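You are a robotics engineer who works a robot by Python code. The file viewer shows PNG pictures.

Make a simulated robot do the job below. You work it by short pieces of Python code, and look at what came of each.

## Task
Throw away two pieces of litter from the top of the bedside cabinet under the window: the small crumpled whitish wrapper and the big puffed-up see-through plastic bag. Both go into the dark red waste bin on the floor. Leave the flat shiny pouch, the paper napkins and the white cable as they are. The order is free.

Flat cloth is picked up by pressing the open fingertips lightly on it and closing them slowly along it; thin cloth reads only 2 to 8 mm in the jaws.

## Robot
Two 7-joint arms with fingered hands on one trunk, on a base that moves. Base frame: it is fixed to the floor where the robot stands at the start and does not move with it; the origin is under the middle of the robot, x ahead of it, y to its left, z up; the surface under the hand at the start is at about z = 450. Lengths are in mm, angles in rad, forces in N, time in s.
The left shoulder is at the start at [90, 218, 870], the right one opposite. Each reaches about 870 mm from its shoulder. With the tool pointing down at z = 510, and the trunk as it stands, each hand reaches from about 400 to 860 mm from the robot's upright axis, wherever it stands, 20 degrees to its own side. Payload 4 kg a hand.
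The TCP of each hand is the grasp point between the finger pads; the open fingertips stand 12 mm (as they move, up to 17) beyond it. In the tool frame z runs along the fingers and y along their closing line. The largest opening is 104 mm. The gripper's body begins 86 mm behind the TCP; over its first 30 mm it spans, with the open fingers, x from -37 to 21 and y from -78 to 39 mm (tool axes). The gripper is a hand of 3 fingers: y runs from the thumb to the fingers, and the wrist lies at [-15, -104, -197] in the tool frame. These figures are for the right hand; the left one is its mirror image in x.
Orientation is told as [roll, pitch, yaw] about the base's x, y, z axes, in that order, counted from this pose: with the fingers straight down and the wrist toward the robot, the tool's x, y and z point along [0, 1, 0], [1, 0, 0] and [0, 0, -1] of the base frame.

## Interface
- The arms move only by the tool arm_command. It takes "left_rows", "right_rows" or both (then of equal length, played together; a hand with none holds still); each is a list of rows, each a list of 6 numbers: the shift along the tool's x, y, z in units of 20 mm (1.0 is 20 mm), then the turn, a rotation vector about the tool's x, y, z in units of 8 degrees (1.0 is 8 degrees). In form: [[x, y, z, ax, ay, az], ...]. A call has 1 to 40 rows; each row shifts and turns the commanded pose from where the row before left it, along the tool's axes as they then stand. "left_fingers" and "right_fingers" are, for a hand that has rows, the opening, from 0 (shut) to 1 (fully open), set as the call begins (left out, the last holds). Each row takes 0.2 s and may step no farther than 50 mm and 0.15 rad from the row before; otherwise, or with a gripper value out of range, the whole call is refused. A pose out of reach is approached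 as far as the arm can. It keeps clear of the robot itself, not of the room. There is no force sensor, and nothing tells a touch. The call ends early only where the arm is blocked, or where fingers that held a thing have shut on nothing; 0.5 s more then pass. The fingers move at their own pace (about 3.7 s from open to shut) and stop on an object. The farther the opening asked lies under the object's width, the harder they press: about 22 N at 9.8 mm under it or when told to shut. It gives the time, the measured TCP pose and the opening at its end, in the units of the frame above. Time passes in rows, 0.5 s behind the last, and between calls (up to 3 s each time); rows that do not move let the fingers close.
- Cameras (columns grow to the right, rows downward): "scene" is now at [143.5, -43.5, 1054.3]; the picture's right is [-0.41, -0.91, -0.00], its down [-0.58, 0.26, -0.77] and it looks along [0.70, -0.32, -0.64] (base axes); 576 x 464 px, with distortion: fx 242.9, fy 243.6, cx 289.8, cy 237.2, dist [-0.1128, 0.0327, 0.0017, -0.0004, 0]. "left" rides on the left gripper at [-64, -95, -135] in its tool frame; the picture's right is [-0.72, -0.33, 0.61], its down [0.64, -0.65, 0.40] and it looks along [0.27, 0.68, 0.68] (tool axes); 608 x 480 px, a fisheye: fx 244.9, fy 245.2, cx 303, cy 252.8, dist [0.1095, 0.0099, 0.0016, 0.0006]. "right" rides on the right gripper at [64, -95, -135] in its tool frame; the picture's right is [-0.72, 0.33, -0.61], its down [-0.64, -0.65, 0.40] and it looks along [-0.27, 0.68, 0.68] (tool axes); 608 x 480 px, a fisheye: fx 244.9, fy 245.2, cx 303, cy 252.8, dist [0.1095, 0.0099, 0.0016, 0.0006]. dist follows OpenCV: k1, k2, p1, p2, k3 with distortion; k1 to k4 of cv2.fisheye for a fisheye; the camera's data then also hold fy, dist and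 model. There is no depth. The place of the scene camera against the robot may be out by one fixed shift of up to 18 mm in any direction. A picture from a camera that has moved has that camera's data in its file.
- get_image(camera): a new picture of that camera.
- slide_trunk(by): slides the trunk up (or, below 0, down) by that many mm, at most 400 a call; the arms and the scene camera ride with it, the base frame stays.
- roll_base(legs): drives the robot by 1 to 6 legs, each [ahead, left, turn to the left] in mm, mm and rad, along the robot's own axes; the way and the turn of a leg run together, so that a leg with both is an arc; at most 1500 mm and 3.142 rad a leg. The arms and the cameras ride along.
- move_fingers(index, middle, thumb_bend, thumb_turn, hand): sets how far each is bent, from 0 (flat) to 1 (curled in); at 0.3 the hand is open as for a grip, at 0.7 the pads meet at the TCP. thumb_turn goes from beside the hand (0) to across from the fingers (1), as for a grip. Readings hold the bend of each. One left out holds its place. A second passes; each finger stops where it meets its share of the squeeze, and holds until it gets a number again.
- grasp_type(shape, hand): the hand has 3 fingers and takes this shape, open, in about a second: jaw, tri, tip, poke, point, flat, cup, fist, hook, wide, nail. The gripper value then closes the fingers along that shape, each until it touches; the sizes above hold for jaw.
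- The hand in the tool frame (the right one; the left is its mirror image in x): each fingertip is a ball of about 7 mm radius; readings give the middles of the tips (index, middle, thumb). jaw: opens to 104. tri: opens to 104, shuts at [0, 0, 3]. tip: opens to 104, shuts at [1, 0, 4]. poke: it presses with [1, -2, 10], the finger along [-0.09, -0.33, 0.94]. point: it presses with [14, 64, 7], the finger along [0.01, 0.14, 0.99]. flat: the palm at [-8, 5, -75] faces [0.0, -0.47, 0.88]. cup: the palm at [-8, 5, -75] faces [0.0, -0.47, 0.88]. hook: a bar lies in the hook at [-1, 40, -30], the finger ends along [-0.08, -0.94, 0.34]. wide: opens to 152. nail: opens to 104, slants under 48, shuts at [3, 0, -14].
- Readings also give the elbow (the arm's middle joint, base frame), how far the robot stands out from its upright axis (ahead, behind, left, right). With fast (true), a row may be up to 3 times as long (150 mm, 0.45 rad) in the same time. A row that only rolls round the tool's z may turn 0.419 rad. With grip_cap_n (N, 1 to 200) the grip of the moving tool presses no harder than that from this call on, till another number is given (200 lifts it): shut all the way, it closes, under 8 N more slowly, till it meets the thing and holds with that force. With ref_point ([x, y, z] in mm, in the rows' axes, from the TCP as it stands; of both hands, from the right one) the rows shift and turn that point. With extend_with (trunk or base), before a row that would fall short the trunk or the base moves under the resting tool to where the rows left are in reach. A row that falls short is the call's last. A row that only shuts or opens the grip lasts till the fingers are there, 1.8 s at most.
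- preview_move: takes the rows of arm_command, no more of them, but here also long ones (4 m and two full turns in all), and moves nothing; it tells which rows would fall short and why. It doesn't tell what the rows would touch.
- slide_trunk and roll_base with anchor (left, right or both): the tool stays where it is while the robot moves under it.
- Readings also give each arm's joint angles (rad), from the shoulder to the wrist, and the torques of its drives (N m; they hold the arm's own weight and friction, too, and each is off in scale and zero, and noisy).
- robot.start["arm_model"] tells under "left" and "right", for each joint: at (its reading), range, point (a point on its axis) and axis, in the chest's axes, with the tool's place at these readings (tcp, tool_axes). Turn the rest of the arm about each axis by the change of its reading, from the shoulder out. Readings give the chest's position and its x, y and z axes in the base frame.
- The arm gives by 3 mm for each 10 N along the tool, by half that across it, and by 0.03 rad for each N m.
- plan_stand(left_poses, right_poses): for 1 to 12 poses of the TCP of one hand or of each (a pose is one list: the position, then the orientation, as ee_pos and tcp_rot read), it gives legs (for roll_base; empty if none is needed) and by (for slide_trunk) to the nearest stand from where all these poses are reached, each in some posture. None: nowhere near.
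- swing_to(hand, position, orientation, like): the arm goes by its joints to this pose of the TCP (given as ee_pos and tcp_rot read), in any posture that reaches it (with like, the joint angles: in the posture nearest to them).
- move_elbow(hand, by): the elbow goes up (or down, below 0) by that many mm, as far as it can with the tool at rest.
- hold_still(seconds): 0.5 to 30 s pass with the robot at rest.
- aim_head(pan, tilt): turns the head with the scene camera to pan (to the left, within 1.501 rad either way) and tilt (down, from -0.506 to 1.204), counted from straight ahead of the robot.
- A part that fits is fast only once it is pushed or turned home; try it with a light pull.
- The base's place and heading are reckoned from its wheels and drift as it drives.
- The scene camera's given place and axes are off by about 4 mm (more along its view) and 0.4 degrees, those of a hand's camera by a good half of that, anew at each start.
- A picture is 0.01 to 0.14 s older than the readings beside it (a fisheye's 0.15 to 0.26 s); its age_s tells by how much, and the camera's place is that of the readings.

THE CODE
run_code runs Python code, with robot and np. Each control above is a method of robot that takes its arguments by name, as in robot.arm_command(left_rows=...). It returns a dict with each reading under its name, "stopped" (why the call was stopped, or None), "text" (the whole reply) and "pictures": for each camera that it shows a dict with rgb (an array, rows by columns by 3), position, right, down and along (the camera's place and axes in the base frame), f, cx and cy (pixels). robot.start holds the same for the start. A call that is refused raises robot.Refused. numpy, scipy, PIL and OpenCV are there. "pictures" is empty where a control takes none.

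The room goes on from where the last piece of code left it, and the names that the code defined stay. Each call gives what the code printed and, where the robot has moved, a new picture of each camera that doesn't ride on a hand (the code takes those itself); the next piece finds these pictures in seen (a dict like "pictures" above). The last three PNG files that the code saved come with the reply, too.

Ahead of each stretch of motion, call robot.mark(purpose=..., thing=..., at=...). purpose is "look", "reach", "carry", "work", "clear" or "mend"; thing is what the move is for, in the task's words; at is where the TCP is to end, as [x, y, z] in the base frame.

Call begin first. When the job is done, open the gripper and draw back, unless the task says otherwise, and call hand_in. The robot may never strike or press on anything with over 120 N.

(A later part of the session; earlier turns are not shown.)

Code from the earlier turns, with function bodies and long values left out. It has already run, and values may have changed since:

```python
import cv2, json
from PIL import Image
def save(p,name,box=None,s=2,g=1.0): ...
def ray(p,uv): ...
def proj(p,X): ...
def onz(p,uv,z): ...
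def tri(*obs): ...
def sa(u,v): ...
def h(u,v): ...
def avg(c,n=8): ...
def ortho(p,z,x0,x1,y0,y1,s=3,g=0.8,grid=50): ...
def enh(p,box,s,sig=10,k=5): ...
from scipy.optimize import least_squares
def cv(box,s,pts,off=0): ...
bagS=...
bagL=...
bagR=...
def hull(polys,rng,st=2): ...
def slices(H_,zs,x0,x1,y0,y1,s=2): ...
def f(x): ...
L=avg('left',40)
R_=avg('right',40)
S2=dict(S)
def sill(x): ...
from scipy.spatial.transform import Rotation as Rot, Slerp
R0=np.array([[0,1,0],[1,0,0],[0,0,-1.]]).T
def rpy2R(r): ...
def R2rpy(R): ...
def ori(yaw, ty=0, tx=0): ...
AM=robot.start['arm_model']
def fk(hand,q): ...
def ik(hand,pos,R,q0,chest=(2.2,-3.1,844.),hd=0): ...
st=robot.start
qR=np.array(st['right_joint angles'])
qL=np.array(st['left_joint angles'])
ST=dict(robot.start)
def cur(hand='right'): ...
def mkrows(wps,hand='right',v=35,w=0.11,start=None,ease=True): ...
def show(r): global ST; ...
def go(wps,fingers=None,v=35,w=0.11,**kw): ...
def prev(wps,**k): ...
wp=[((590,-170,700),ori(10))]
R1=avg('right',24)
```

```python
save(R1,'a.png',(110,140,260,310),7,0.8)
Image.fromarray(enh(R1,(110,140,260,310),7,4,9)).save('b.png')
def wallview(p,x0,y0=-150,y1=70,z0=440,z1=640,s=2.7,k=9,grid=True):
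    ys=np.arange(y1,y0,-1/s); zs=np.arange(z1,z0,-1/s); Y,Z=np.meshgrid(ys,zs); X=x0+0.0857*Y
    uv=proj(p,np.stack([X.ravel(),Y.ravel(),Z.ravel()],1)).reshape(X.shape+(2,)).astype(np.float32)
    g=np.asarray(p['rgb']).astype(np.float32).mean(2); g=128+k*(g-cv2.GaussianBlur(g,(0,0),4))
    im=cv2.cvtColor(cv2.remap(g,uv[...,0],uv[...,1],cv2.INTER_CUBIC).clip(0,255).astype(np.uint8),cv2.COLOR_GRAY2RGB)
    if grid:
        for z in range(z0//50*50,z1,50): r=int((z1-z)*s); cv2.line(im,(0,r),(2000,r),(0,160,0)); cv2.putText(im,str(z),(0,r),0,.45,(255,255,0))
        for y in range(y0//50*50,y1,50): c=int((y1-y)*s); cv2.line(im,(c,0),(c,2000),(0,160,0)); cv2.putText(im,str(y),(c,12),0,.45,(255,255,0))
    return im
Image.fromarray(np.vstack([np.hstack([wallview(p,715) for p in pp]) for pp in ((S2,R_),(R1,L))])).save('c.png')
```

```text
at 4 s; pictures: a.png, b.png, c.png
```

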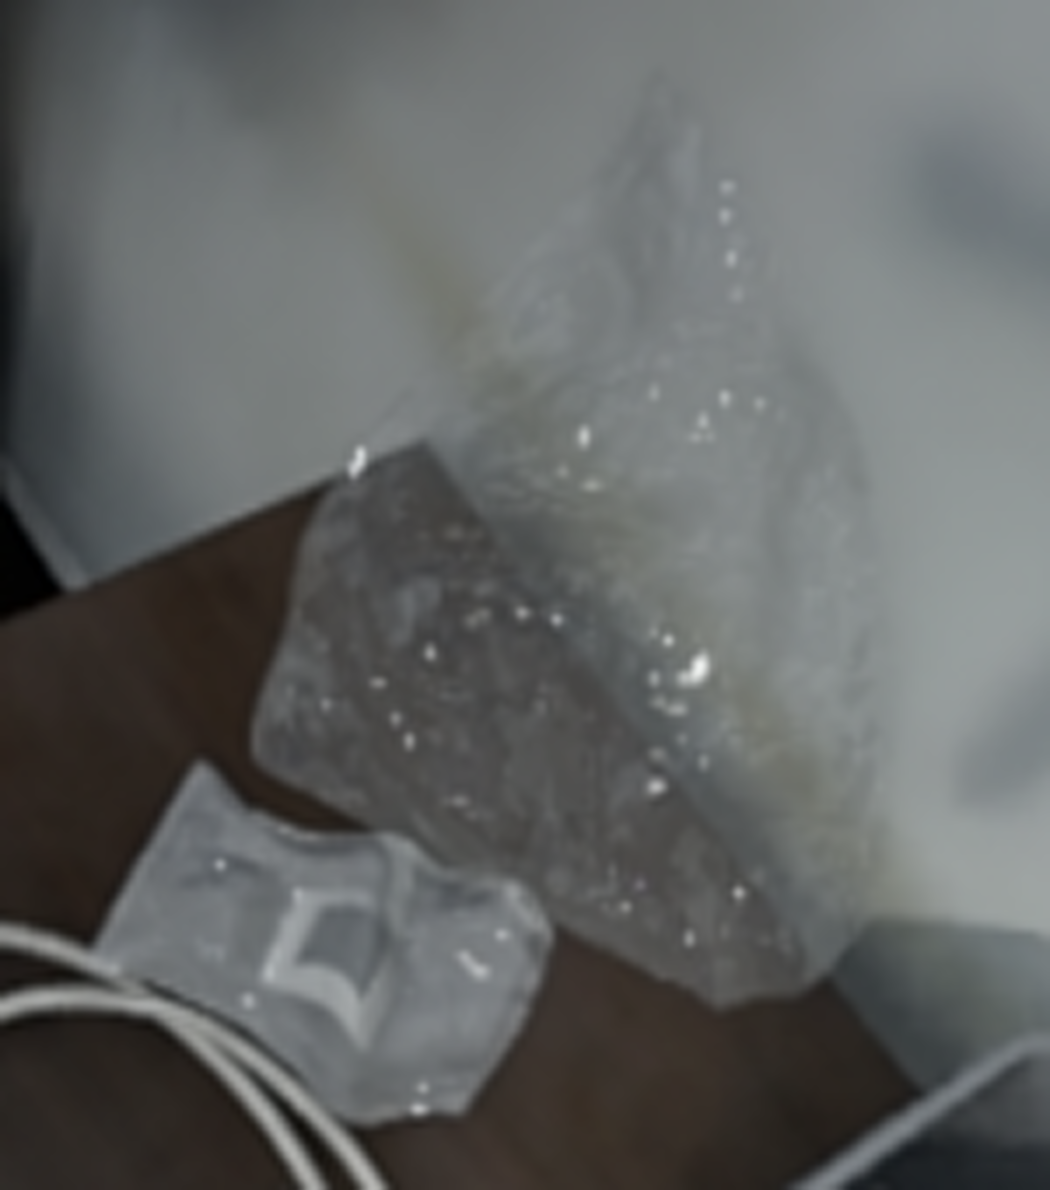

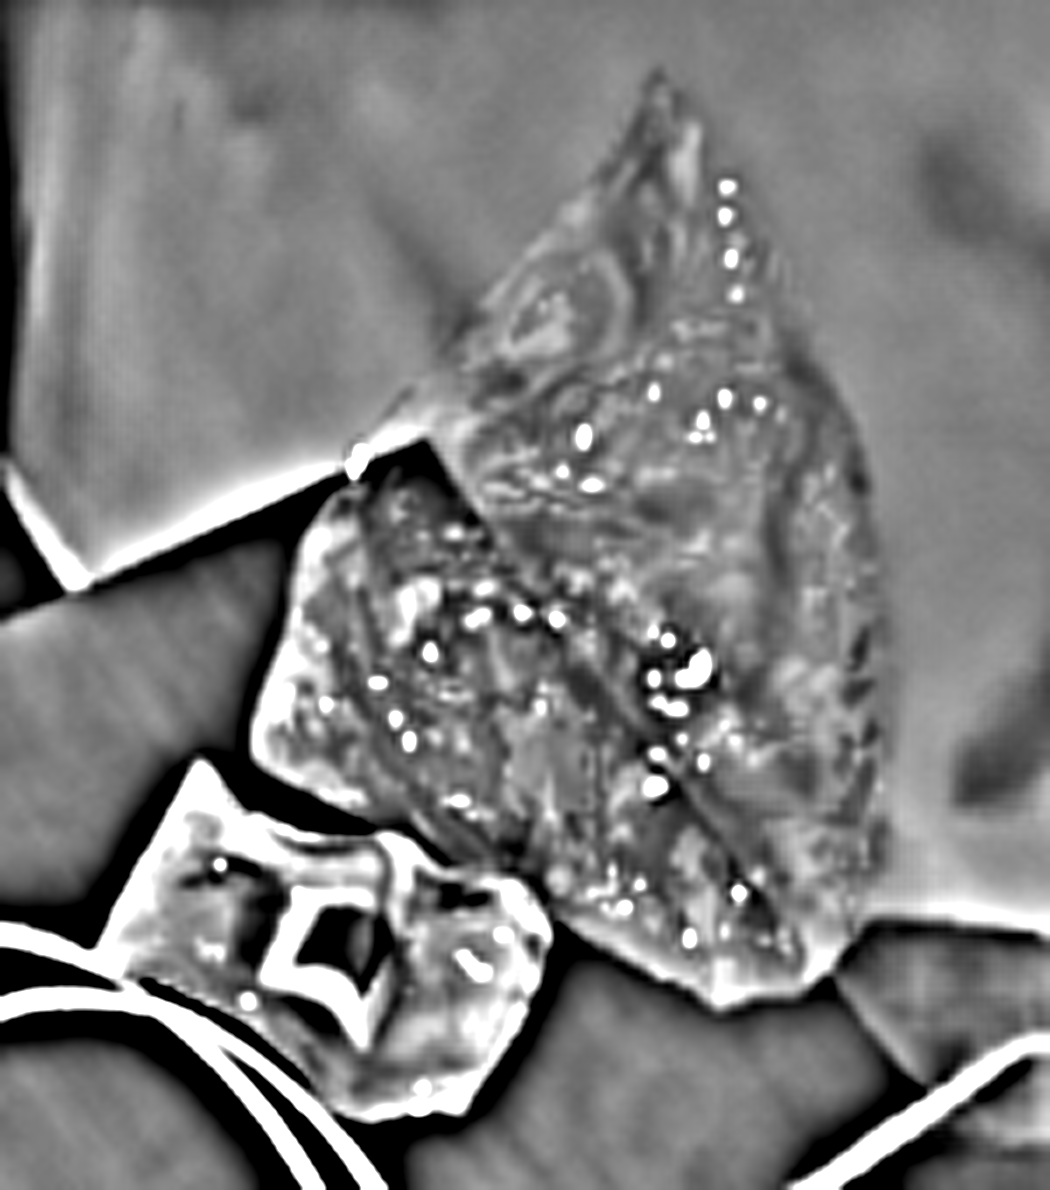

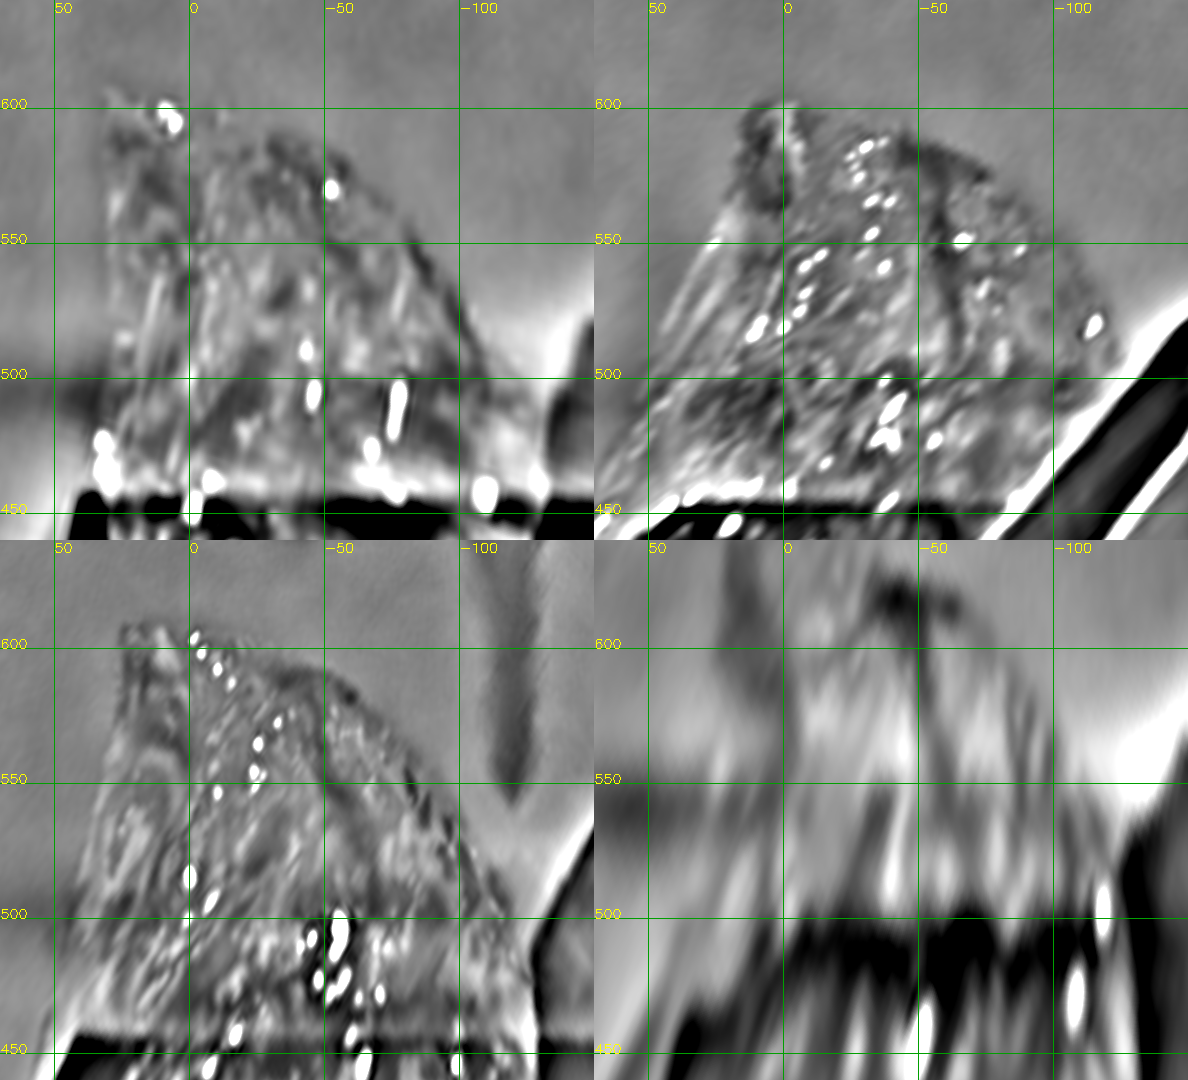

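```python
def plane(p,o,eu,ev,u0,u1,v0,v1,s=5,g=0.7,grid=20,k=None):
    U,V=np.meshgrid(np.arange(u0,u1,1/s),np.arange(v0,v1,1/s))
    X=np.array(o)+U[...,None]*np.array(eu)+V[...,None]*np.array(ev)
    uv=proj(p,X.reshape(-1,3)).reshape(U.shape+(2,)).astype(np.float32)
    src=np.asarray(p['rgb']).astype(np.float32)
    if k: src=128+k*(src-cv2.GaussianBlur(src,(0,0),6))
    im=cv2.remap(src,uv[...,0],uv[...,1],cv2.INTER_CUBIC).clip(0,255)
    im=np.ascontiguousarray((255*(im/255)**g).astype(np.uint8))
    if grid:
        for u in range(int(np.ceil(u0/grid)*grid),int(u1),grid): c=int((u-u0)*s); cv2.line(im,(c,0),(c,3000),(0,170,0)); cv2.putText(im,str(u),(c,12),0,.4,(255,255,0))
        for v in range(int(np.ceil(v0/grid)*grid),int(v1),grid): c=int((v-v0)*s); cv2.line(im,(0,c),(3000,c),(0,170,0)); cv2.putText(im,str(v),(0,c),0,.4,(255,255,0))
    return im
Image.fromarray(plane(S2,np.array(robot.start['right_ee_pos'])+[0,7,0],[1,0,0],[0,0,-1],-170,100,-220,30,4)).save('a.png')
# sill edge: horizontal plane z=782, u along wall, v = x0
Image.fromarray(np.vstack([plane(p,[0,0,782],[-0.0857,-1,0],[-1,0,0],-60,400,-800,-700,2.6,1,20,4) for p in (S2,R_,R1,L)])).save('b.png')
Image.fromarray(np.vstack([plane(p,[735,0,0],[-0.0857,-1,0],[0,0,-1],-200,700,-560,-400,1.6,1,50,6) for p in (S2,R_,R1,L)])).save('c.png')
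bagR1=cv((110,140),7,[(660,68),(700,120),(745,200),(790,300),(800,345),(860,420),(885,560),(888,860),(860,940),(810,992),(720,1010),(555,920),(400,835),(250,760),(290,620),(305,530),(350,460),(420,380),(480,300),(590,190)])
print('tip',tri((S2,cv((172,235),12,[(108,135)])[0]),(R_,cv((80,38),9,[(517,66)])[0]),(R1,bagR1[0])))
print('front corner',tri((S2,cv((172,235),12,[(472,757)])[0]),(L,cv((365,285),11,[(592,793)])[0]),(R1,cv((110,140),7,[(252,758)])[0])))
print('right corner',tri((S2,cv((172,235),12,[(864,485)])[0]),(L,cv((365,285),11,[(895,350)])[0]),(R1,cv((110,140),7,[(720,1010)])[0])))
print('cab corner',tri((S2,cv((172,235),12,[(234,563)])[0]),(L,cv((365,285),11,[(246,582)])[0]),(R1,cv((110,140),7,[(427,437)])[0]),(R_,cv((80,38),9,[(340,522)])[0])))
```

```text
tip (array([739.1,  35.1, 587.9]), [2.5, 2.2, 2.5])
front corner (array([630.8,  -6.1, 457.6]), [1.0, 1.3, 1.6])
right corner (array([ 671.7, -119.5,  464.5]), [1.7, 0.7, 1.7])
cab corner (array([720.9,  41. , 453.4]), [1.7, 2.2, 2.1, 2.8])
at 4 s; pictures: a.png, b.png, c.png
```

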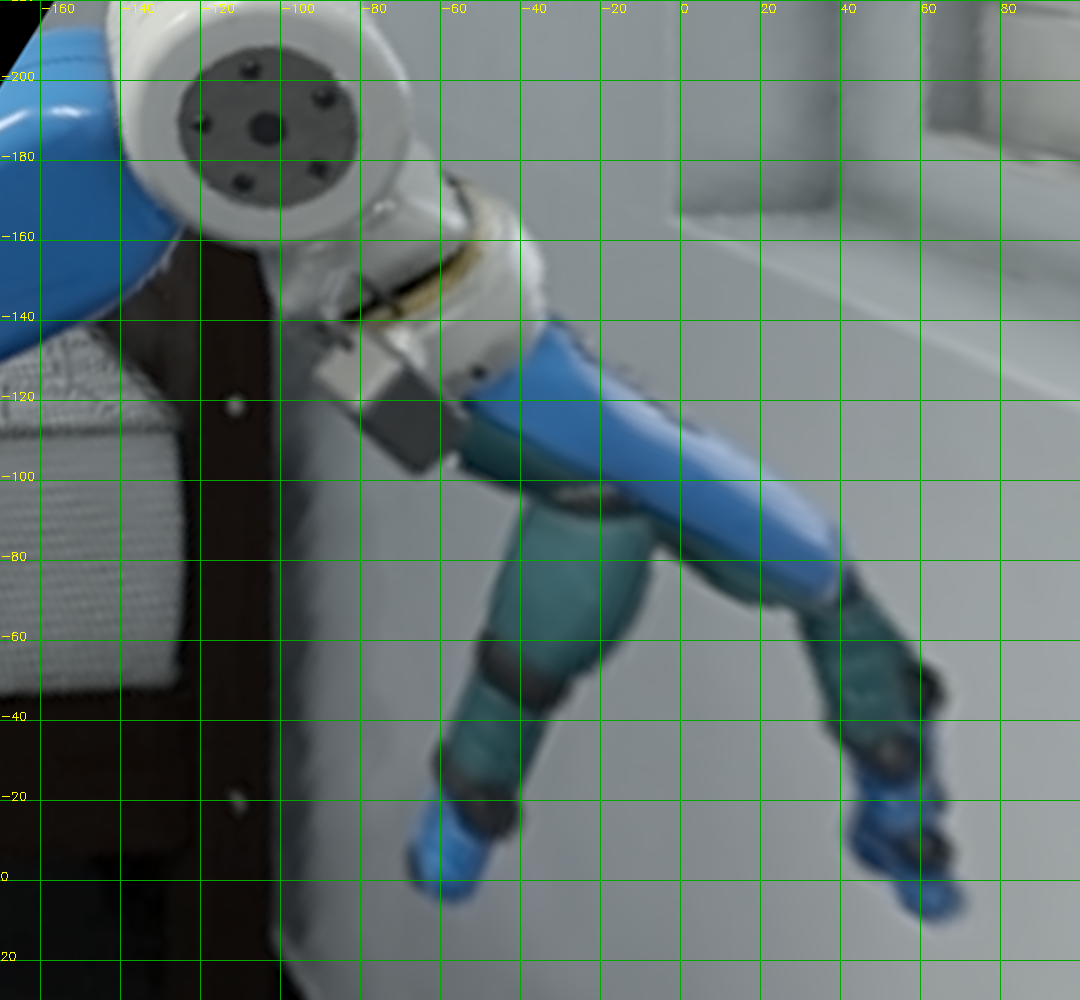

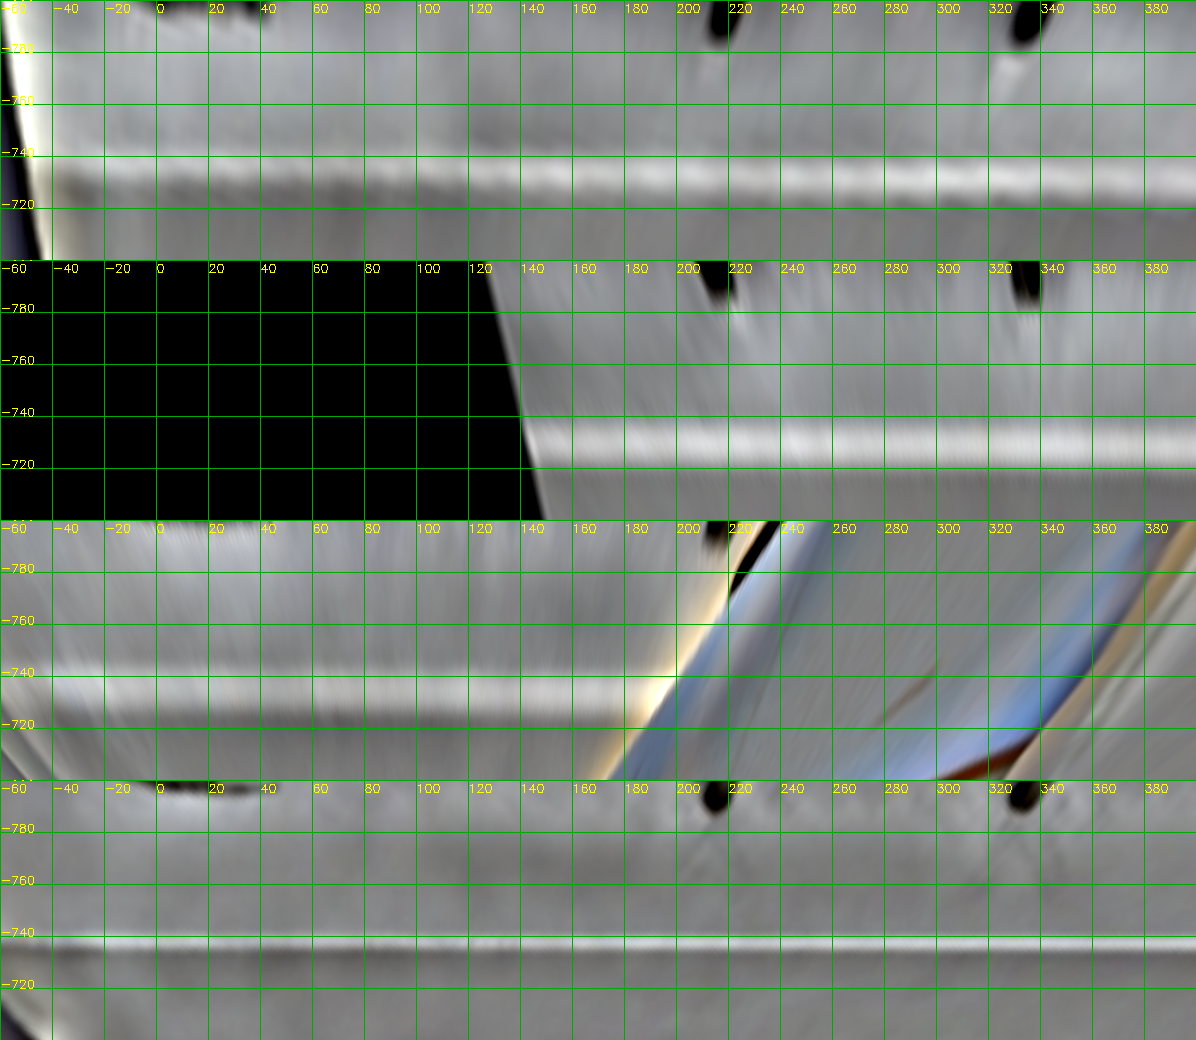

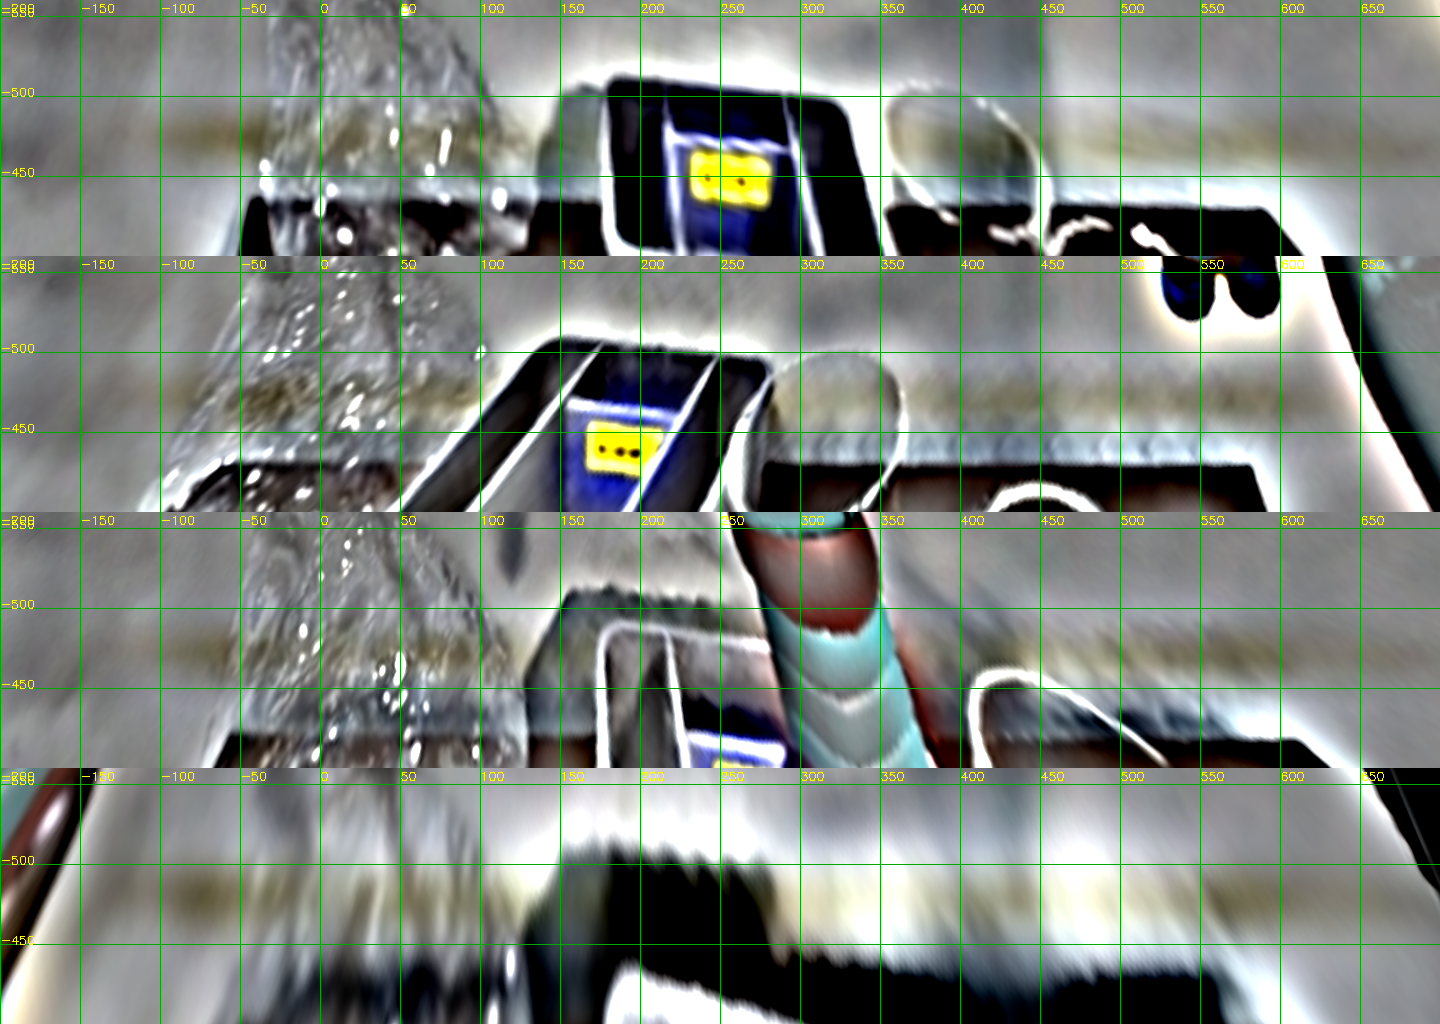

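```python
nW=np.array([-0.9963,0.0854,0]); tW=np.array([0.0854,0.9963,0]); up=np.array([0,0,1.])
def Wp(d,y,z): return np.array([738.5+0.0857*y-d,y,z])
def dW(X): X=np.array(X); return (738.5+0.0857*X[...,1]-X[...,0])*0.9963
def frame(yv,e):
    y=np.array(yv,float); y/=np.linalg.norm(y)
    z=-(nW*np.cos(np.radians(e))+up*np.sin(np.radians(e))); z-=y*(z@y); z/=np.linalg.norm(z)
    return np.stack([np.cross(y,z),y,z],1)
cl,cr=Wp(35,28,495),Wp(23,-90,520)
Rg=frame(cl-cr,50); Pg=(cl+cr)/2+Rg[:,2]*5
print(Rg,Pg,'cam',Pg+Rg@[64,-95,-135],'wrist',Pg+Rg@[-15,-104,-197])
pre=Pg-Rg[:,2]*125
print(pre)
q=np.array(ST['right_joint angles'])
for p in (pre,Pg):
    q,e,pts=ik('right',p,Rg,q); print(q,e,pts[3],pts[5])
wp=[(pre,Rg)]
rows,poses=mkrows(wp)
for p,R in poses[::2]: print(p.round(),'thumb',(p+R@[0,-85,-13]).round(),'fing',(p+R@[-5,87,-13]).round(),'cam',(p+R@[64,-95,-135]).round())
prev(wp+[(Pg,Rg)])
```

```text
[[-0.76 -0.02  0.64]
 [-0.15  0.98 -0.15]
 [-0.63 -0.21 -0.75]] [710.07 -31.74 503.75] cam [ 575.6  -113.92  584.44] wrist [ 596.13 -102.03  682.43]
[629.46 -13.18 597.47]
[ 1.11  0.75 -1.1   1.75  0.95 -0.92 -0.6 ] 0.01044436553109506 [ 364.15 -367.35  775.  ] [515.47 -83.81 776.51]
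[ 1.05  0.57 -1.13  1.28  1.09 -0.69 -0.97] 0.007580110368954165 [ 368.78 -323.57  734.84] [ 596.08 -102.38  682.78]
[ 590. -165.  700.] thumb [ 506. -181.  712.] fing [ 676. -152.  714.] cam [ 483. -119.  833.]
[ 594. -147.  688.] thumb [ 514. -176.  698.] fing [ 677. -120.  705.] cam [ 474. -110.  813.]
[ 600. -127.  674.] thumb [ 526. -170.  683.] fing [674. -83. 692.] cam [ 467. -103.  789.]
[ 605. -106.  660.] thumb [ 540. -161.  669.] fing [669. -48. 678.] cam [463. -99. 765.]
[611. -85. 646.] thumb [ 556. -151.  657.] fing [661. -15. 662.] cam [463. -98. 743.]
[616. -65. 632.] thumb [ 574. -139.  646.] fing [651.  15. 644.] cam [467. -97. 722.]
[621. -44. 618.] thumb [ 593. -123.  637.] fing [640.  42. 624.] cam [475. -97. 703.]
[627. -23. 604.] thumb [ 613. -105.  629.] fing [629.  65. 603.] cam [487. -96. 686.]
[629. -13. 597.] thumb [622. -94. 625.] fing [624.  75. 592.] cam [495. -95. 678.]
every row is in reach
right fingertips at the last pose, as now bent (base frame): [[706.0, 22.0, 486.0], [720.0, 26.0, 496.0], [712.0, -91.0, 515.0]]
at 4 s; pictures: scene
```

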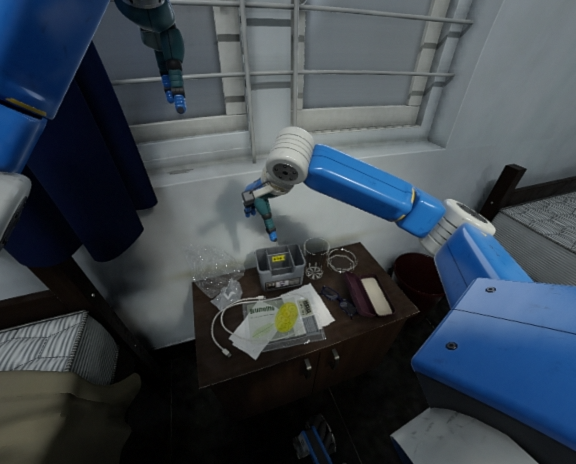

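```python
robot.mark(purpose='reach',thing='big puffed-up see-through plastic bag',at=[float(x) for x in pre])
show(robot.grasp_type(shape='wide',hand='right'))
go([(pre,Rg)],fingers=1.0)
R2=avg('right',24)
save(R2,'a.png',None,2,0.8)
print(proj(R2,[[739,35,588],[631,-6,458],[672,-120,464],[730,-45,570]]))
L2=avg('left',16); save(L2,'b.png',(340,240,520,420),5,0.8)
```

```text
stopped None
clock 4.7
right_ee_pos [589.0, -167.7, 702.0]
right_tcp_rot [0.001, -0.001, 0.171]
right_grip_width 149.1
right_bend [0.15, 0.18, 0.0, 1.0]
right_fingertips [[5.5, 82.4, -12.9], [-10.6, 80.5, -10.3], [1.8, -83.8, -14.0]]
right_joint angles [0.965, 1.007, -0.637, 1.974, 0.986, -1.491, 0.805]
right_joint torques [13.52, 6.22, 6.7, 1.21, -0.28, 0.49, 0.14]
right_elbow [310.7, -445.1, 793.4]
robot x, y, heading [-3.7, -1.4, -0.001]
chest position [3.0, -0.5, 845.0]
left_ee_pos [609.9, -49.6, 978.9]
stopped None
clock 8.4
right_ee_pos [629.5, -15.3, 597.7]
right_tcp_rot [-0.698, 0.21, 1.587]
right_grip_width 151.7
right_bend [0.14, 0.16, 0.0, 1.0]
right_fingertips [[6.1, 83.3, -14.3], [-10.9, 83.2, -13.3], [0.6, -84.1, -14.5]]
right_joint angles [1.11, 0.754, -1.098, 1.765, 0.955, -0.925, -0.604]
right_joint torques [15.7, 4.72, 7.19, 1.89, -0.04, 0.6, 0.09]
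right_elbow [363.2, -370.2, 775.9]
robot x, y, heading [-3.7, -1.4, -0.001]
chest position [3.2, -0.1, 845.0]
left_ee_pos [609.9, -49.5, 978.8]
right std 2.851078063954938
[[325.31 326.43]
 [188.91 250.23]
 [128.67 354.97]
 [271.28 374.63]]
left std 3.2339788400505443
at 8 s; pictures: scene, a.png, b.png
```

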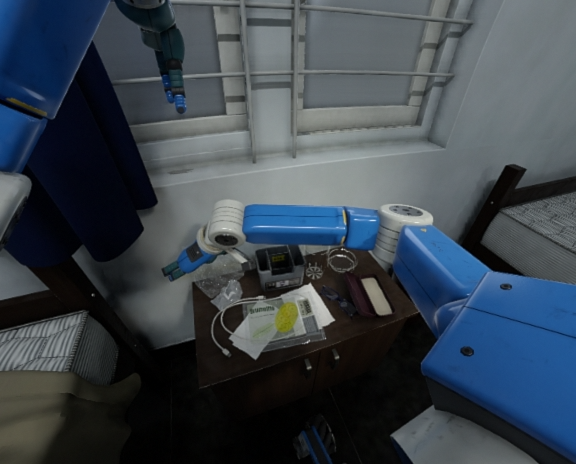

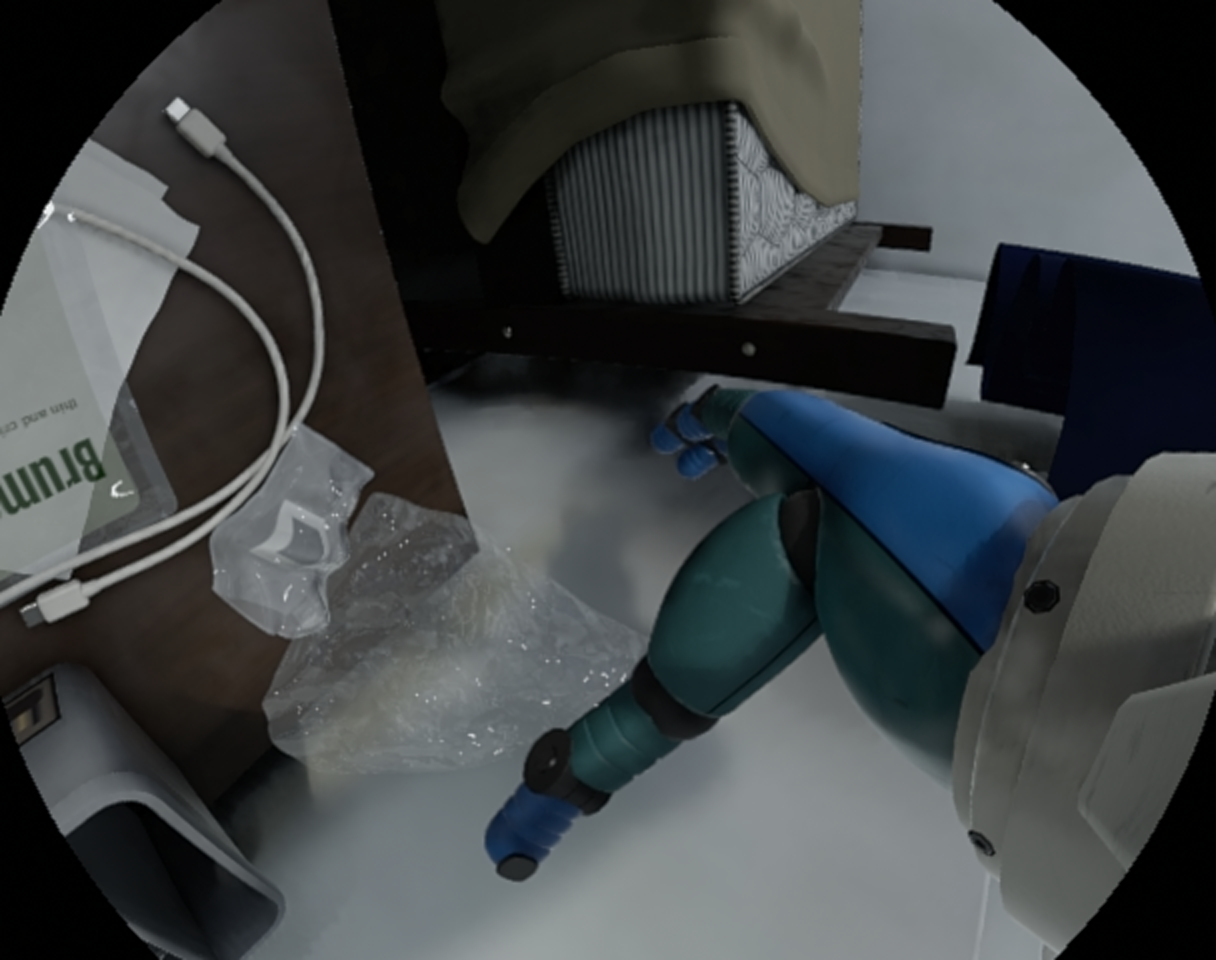

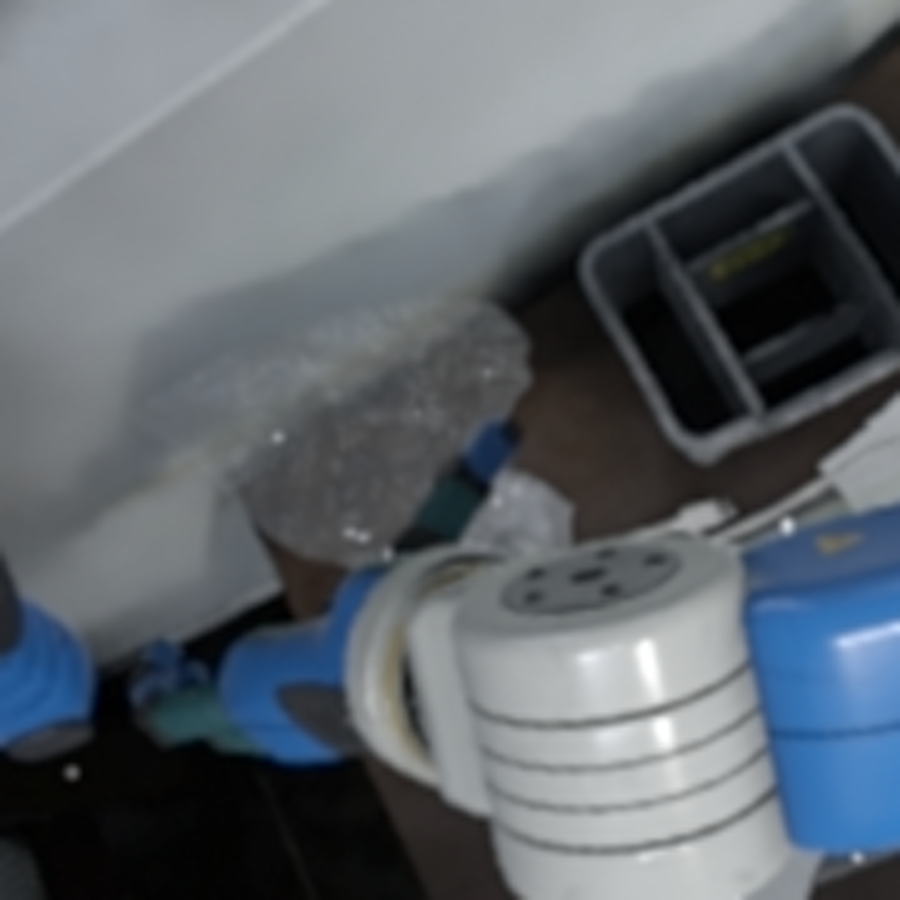

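```python
box=(95,200,335,400)
im=cv2.cvtColor(enh(R2,box,5,5,6),cv2.COLOR_GRAY2RGB)
def dots(im,p,box,s,pts,col=(255,0,0),lab=None):
    for i,uv in enumerate(proj(p,pts)):
        c=(int((uv[0]-box[0]+.5)*s),int((uv[1]-box[1]+.5)*s)); cv2.circle(im,c,4,col,-1)
        if lab: cv2.putText(im,lab[i],(c[0]+5,c[1]),0,.5,col,1)
dots(im,R2,box,5,[cl,cr,[739,35,588],[631,-6,458],[672,-120,464],[683,27,503]],lab=['cl','cr','T','D','C','E'])
Image.fromarray(im).save('a.png')
Image.fromarray(np.hstack([wallview(p,700,-140,60,450,630,4,7) for p in (R1,R2)])).save('b.png')
save(R2,'c.png',box,5,0.8)
```

```text
at 8 s; pictures: a.png, b.png, c.png
```

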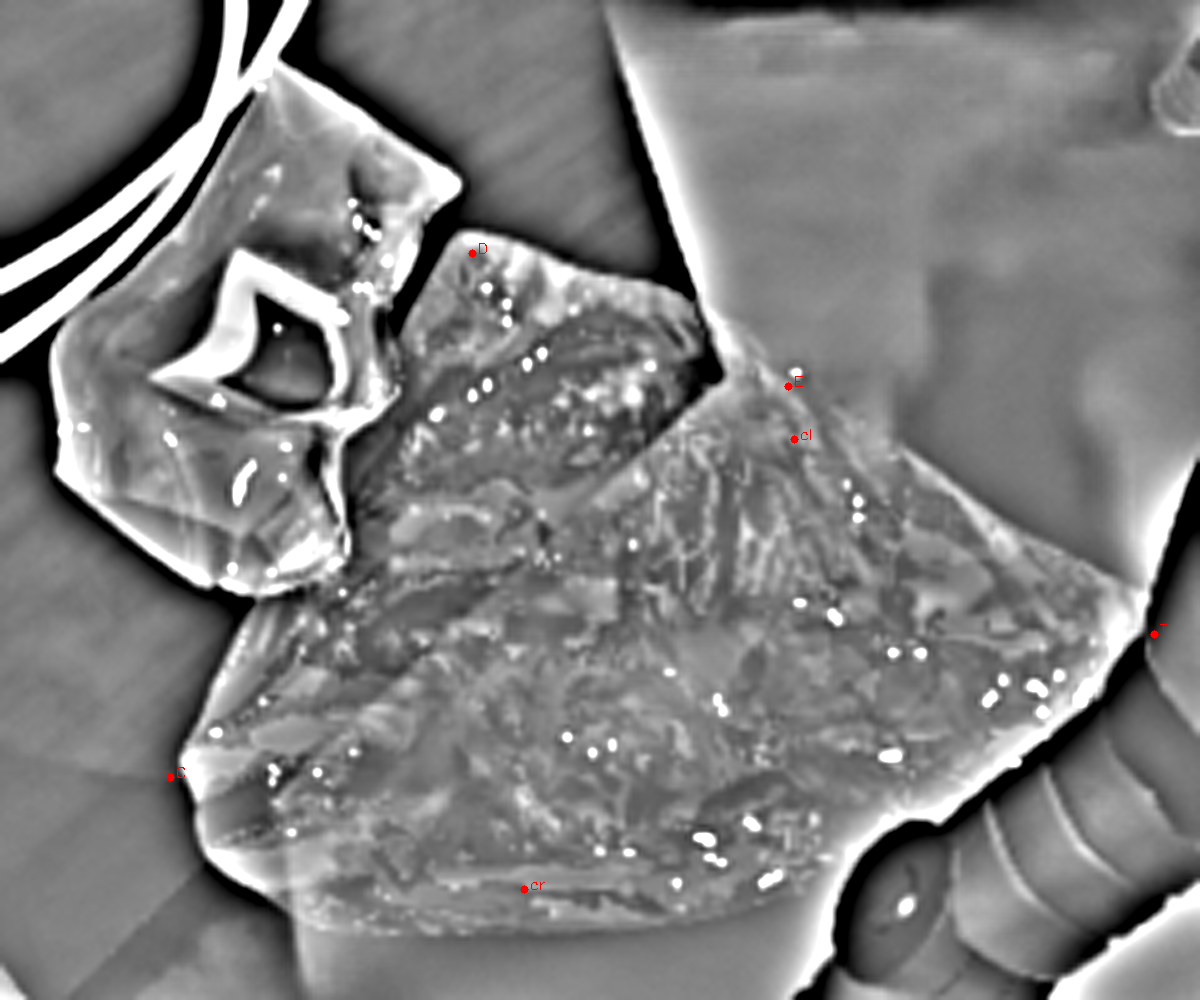

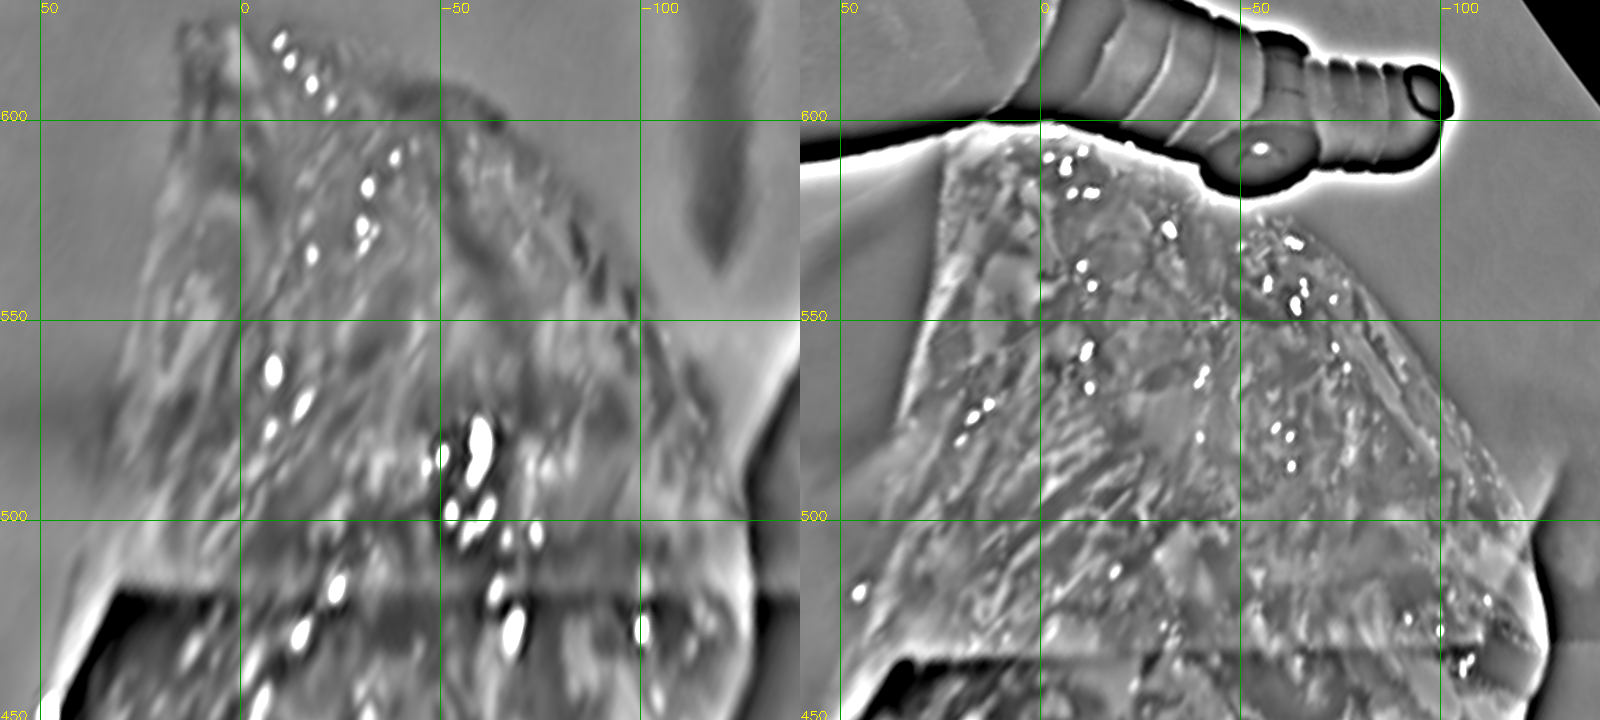

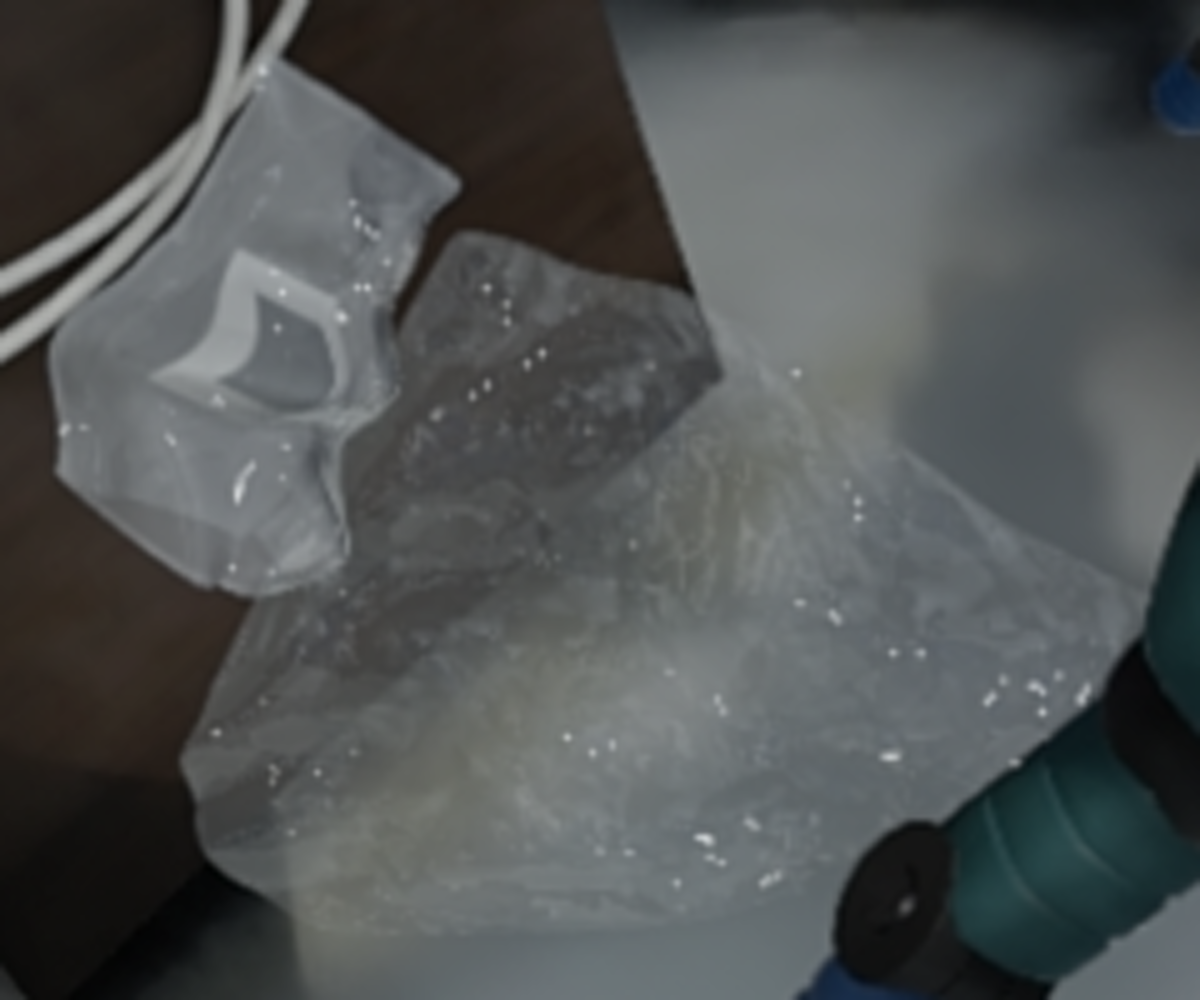

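```python
def gray(p):
    q=dict(p); g=np.asarray(p['rgb']).astype(np.float32)[...,2]; q['rgb']=np.repeat(((g-20)*2.4).clip(0,255)[...,None],3,2); return q
Image.fromarray(np.vstack([np.hstack([plane(gray(p),[0,0,z],[0,-1,0],[-1,0,0],-70,140,-760,-570,2.8,1,20) for p in (L,R1,R2)]) for z in (456,480)])).save('a.png')
box=(95,200,335,400)
bagR2=cv(box,5,[(470,228),(520,240),(590,272),(690,290),(740,325),(800,370),(900,445),(1020,530),(1140,590),(1200,640),(1150,720),(1000,830),(850,890),(700,925),(500,935),(330,930),(200,850),(180,760),(250,600),(400,325),(440,250)])
wrR2=cv(box,5,[(275,57),(462,182),(430,215),(395,300),(398,390),(345,440),(350,560),(255,598),(200,585),(55,470),(50,350),(175,220)])
wrR1=cv((110,140),7,[(203,758),(250,810),(320,830),(400,832),(450,870),(520,878),(555,930),(530,1020),(465,1112),(355,1122),(240,1040),(95,950)])
for nm,a,b,c,d in [('left-back',(462,182),(203,758),(445,765),(348,695)),('left-front',(275,57),(95,950),(620,875),(455,792)),('right-front',(55,470),(465,1112),(797,565),None),('peak',(350,555),(520,885),(620,500),(552,472)),('mid peak',(398,390),(392,835),None,(480,552)),('V',(240,250),(262,980),(655,728),(528,665)),('V2',(152,378),(362,1045),None,None),('V3',(338,300),(297,890),(595,675),None),('front',(52,350),(355,1122),None,None),('right-back',(205,585),(550,950),None,None)]:
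    o=[(R2,cv(box,5,[a])[0]),(R1,cv((110,140),7,[b])[0])]
    if c: o.append((L,cv((375,285),10,[c])[0]))
    if d: o.append((S2,cv((175,232),10,[d])[0]))
    print(nm,tri(*o))
print('corner',proj(R2,[[720.9,41,453.4]]),cv(box,5,[(722,378)]),tri((R2,cv(box,5,[(722,378)])[0]),(R1,cv((110,140),7,[(427,437)])[0]),(L,cv((365,285),11,[(246,582)])[0])))
B=hull([(S2,bagS),(L,bagL),(R_,bagR),(R1,bagR1),(R2,bagR2)],[(580,780),(-170,100),(454,680)],3); B=B[dW(B)>0]
Image.fromarray(np.vstack([slices(B,[460,475,490,505],560,760,-140,70),slices(B,[520,535,550,565],560,760,-140,70)])).save('b.png')
```

```text
left-back (array([620.9,   0.3, 455.3]), [3.1, 1.2, 2.0, 1.3])
left-front (array([575.5, -21.8, 455.9]), [2.6, 1.6, 1.9, 1.0])
right-front (array([615.2, -96.9, 447.7]), [1.3, 1.0, 2.3])
peak (array([641. , -72.9, 497.7]), [4.6, 2.2, 4.2, 2.8])
mid peak (array([624.6, -46.4, 494.3]), [3.7, 2.6, 2.0])
V (array([595.8, -50.4, 472.2]), [3.6, 2.0, 3.6, 2.5])
V2 (array([599.8, -73.8, 474.3]), [0.5, 0.5])
V3 (array([615.9, -40.4, 466.7]), [2.6, 3.2, 5.7])
front (array([593.5, -82.7, 454.7]), [0.3, 0.3])
right-back (array([651.3, -85.4, 457.4]), [4.3, 4.3])
corner [[240.22 278.93]] [[239.  275.2]] (array([722.8,  43.8, 447.6]), [3.1, 2.4, 3.5])
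at 8 s; pictures: a.png, b.png
```

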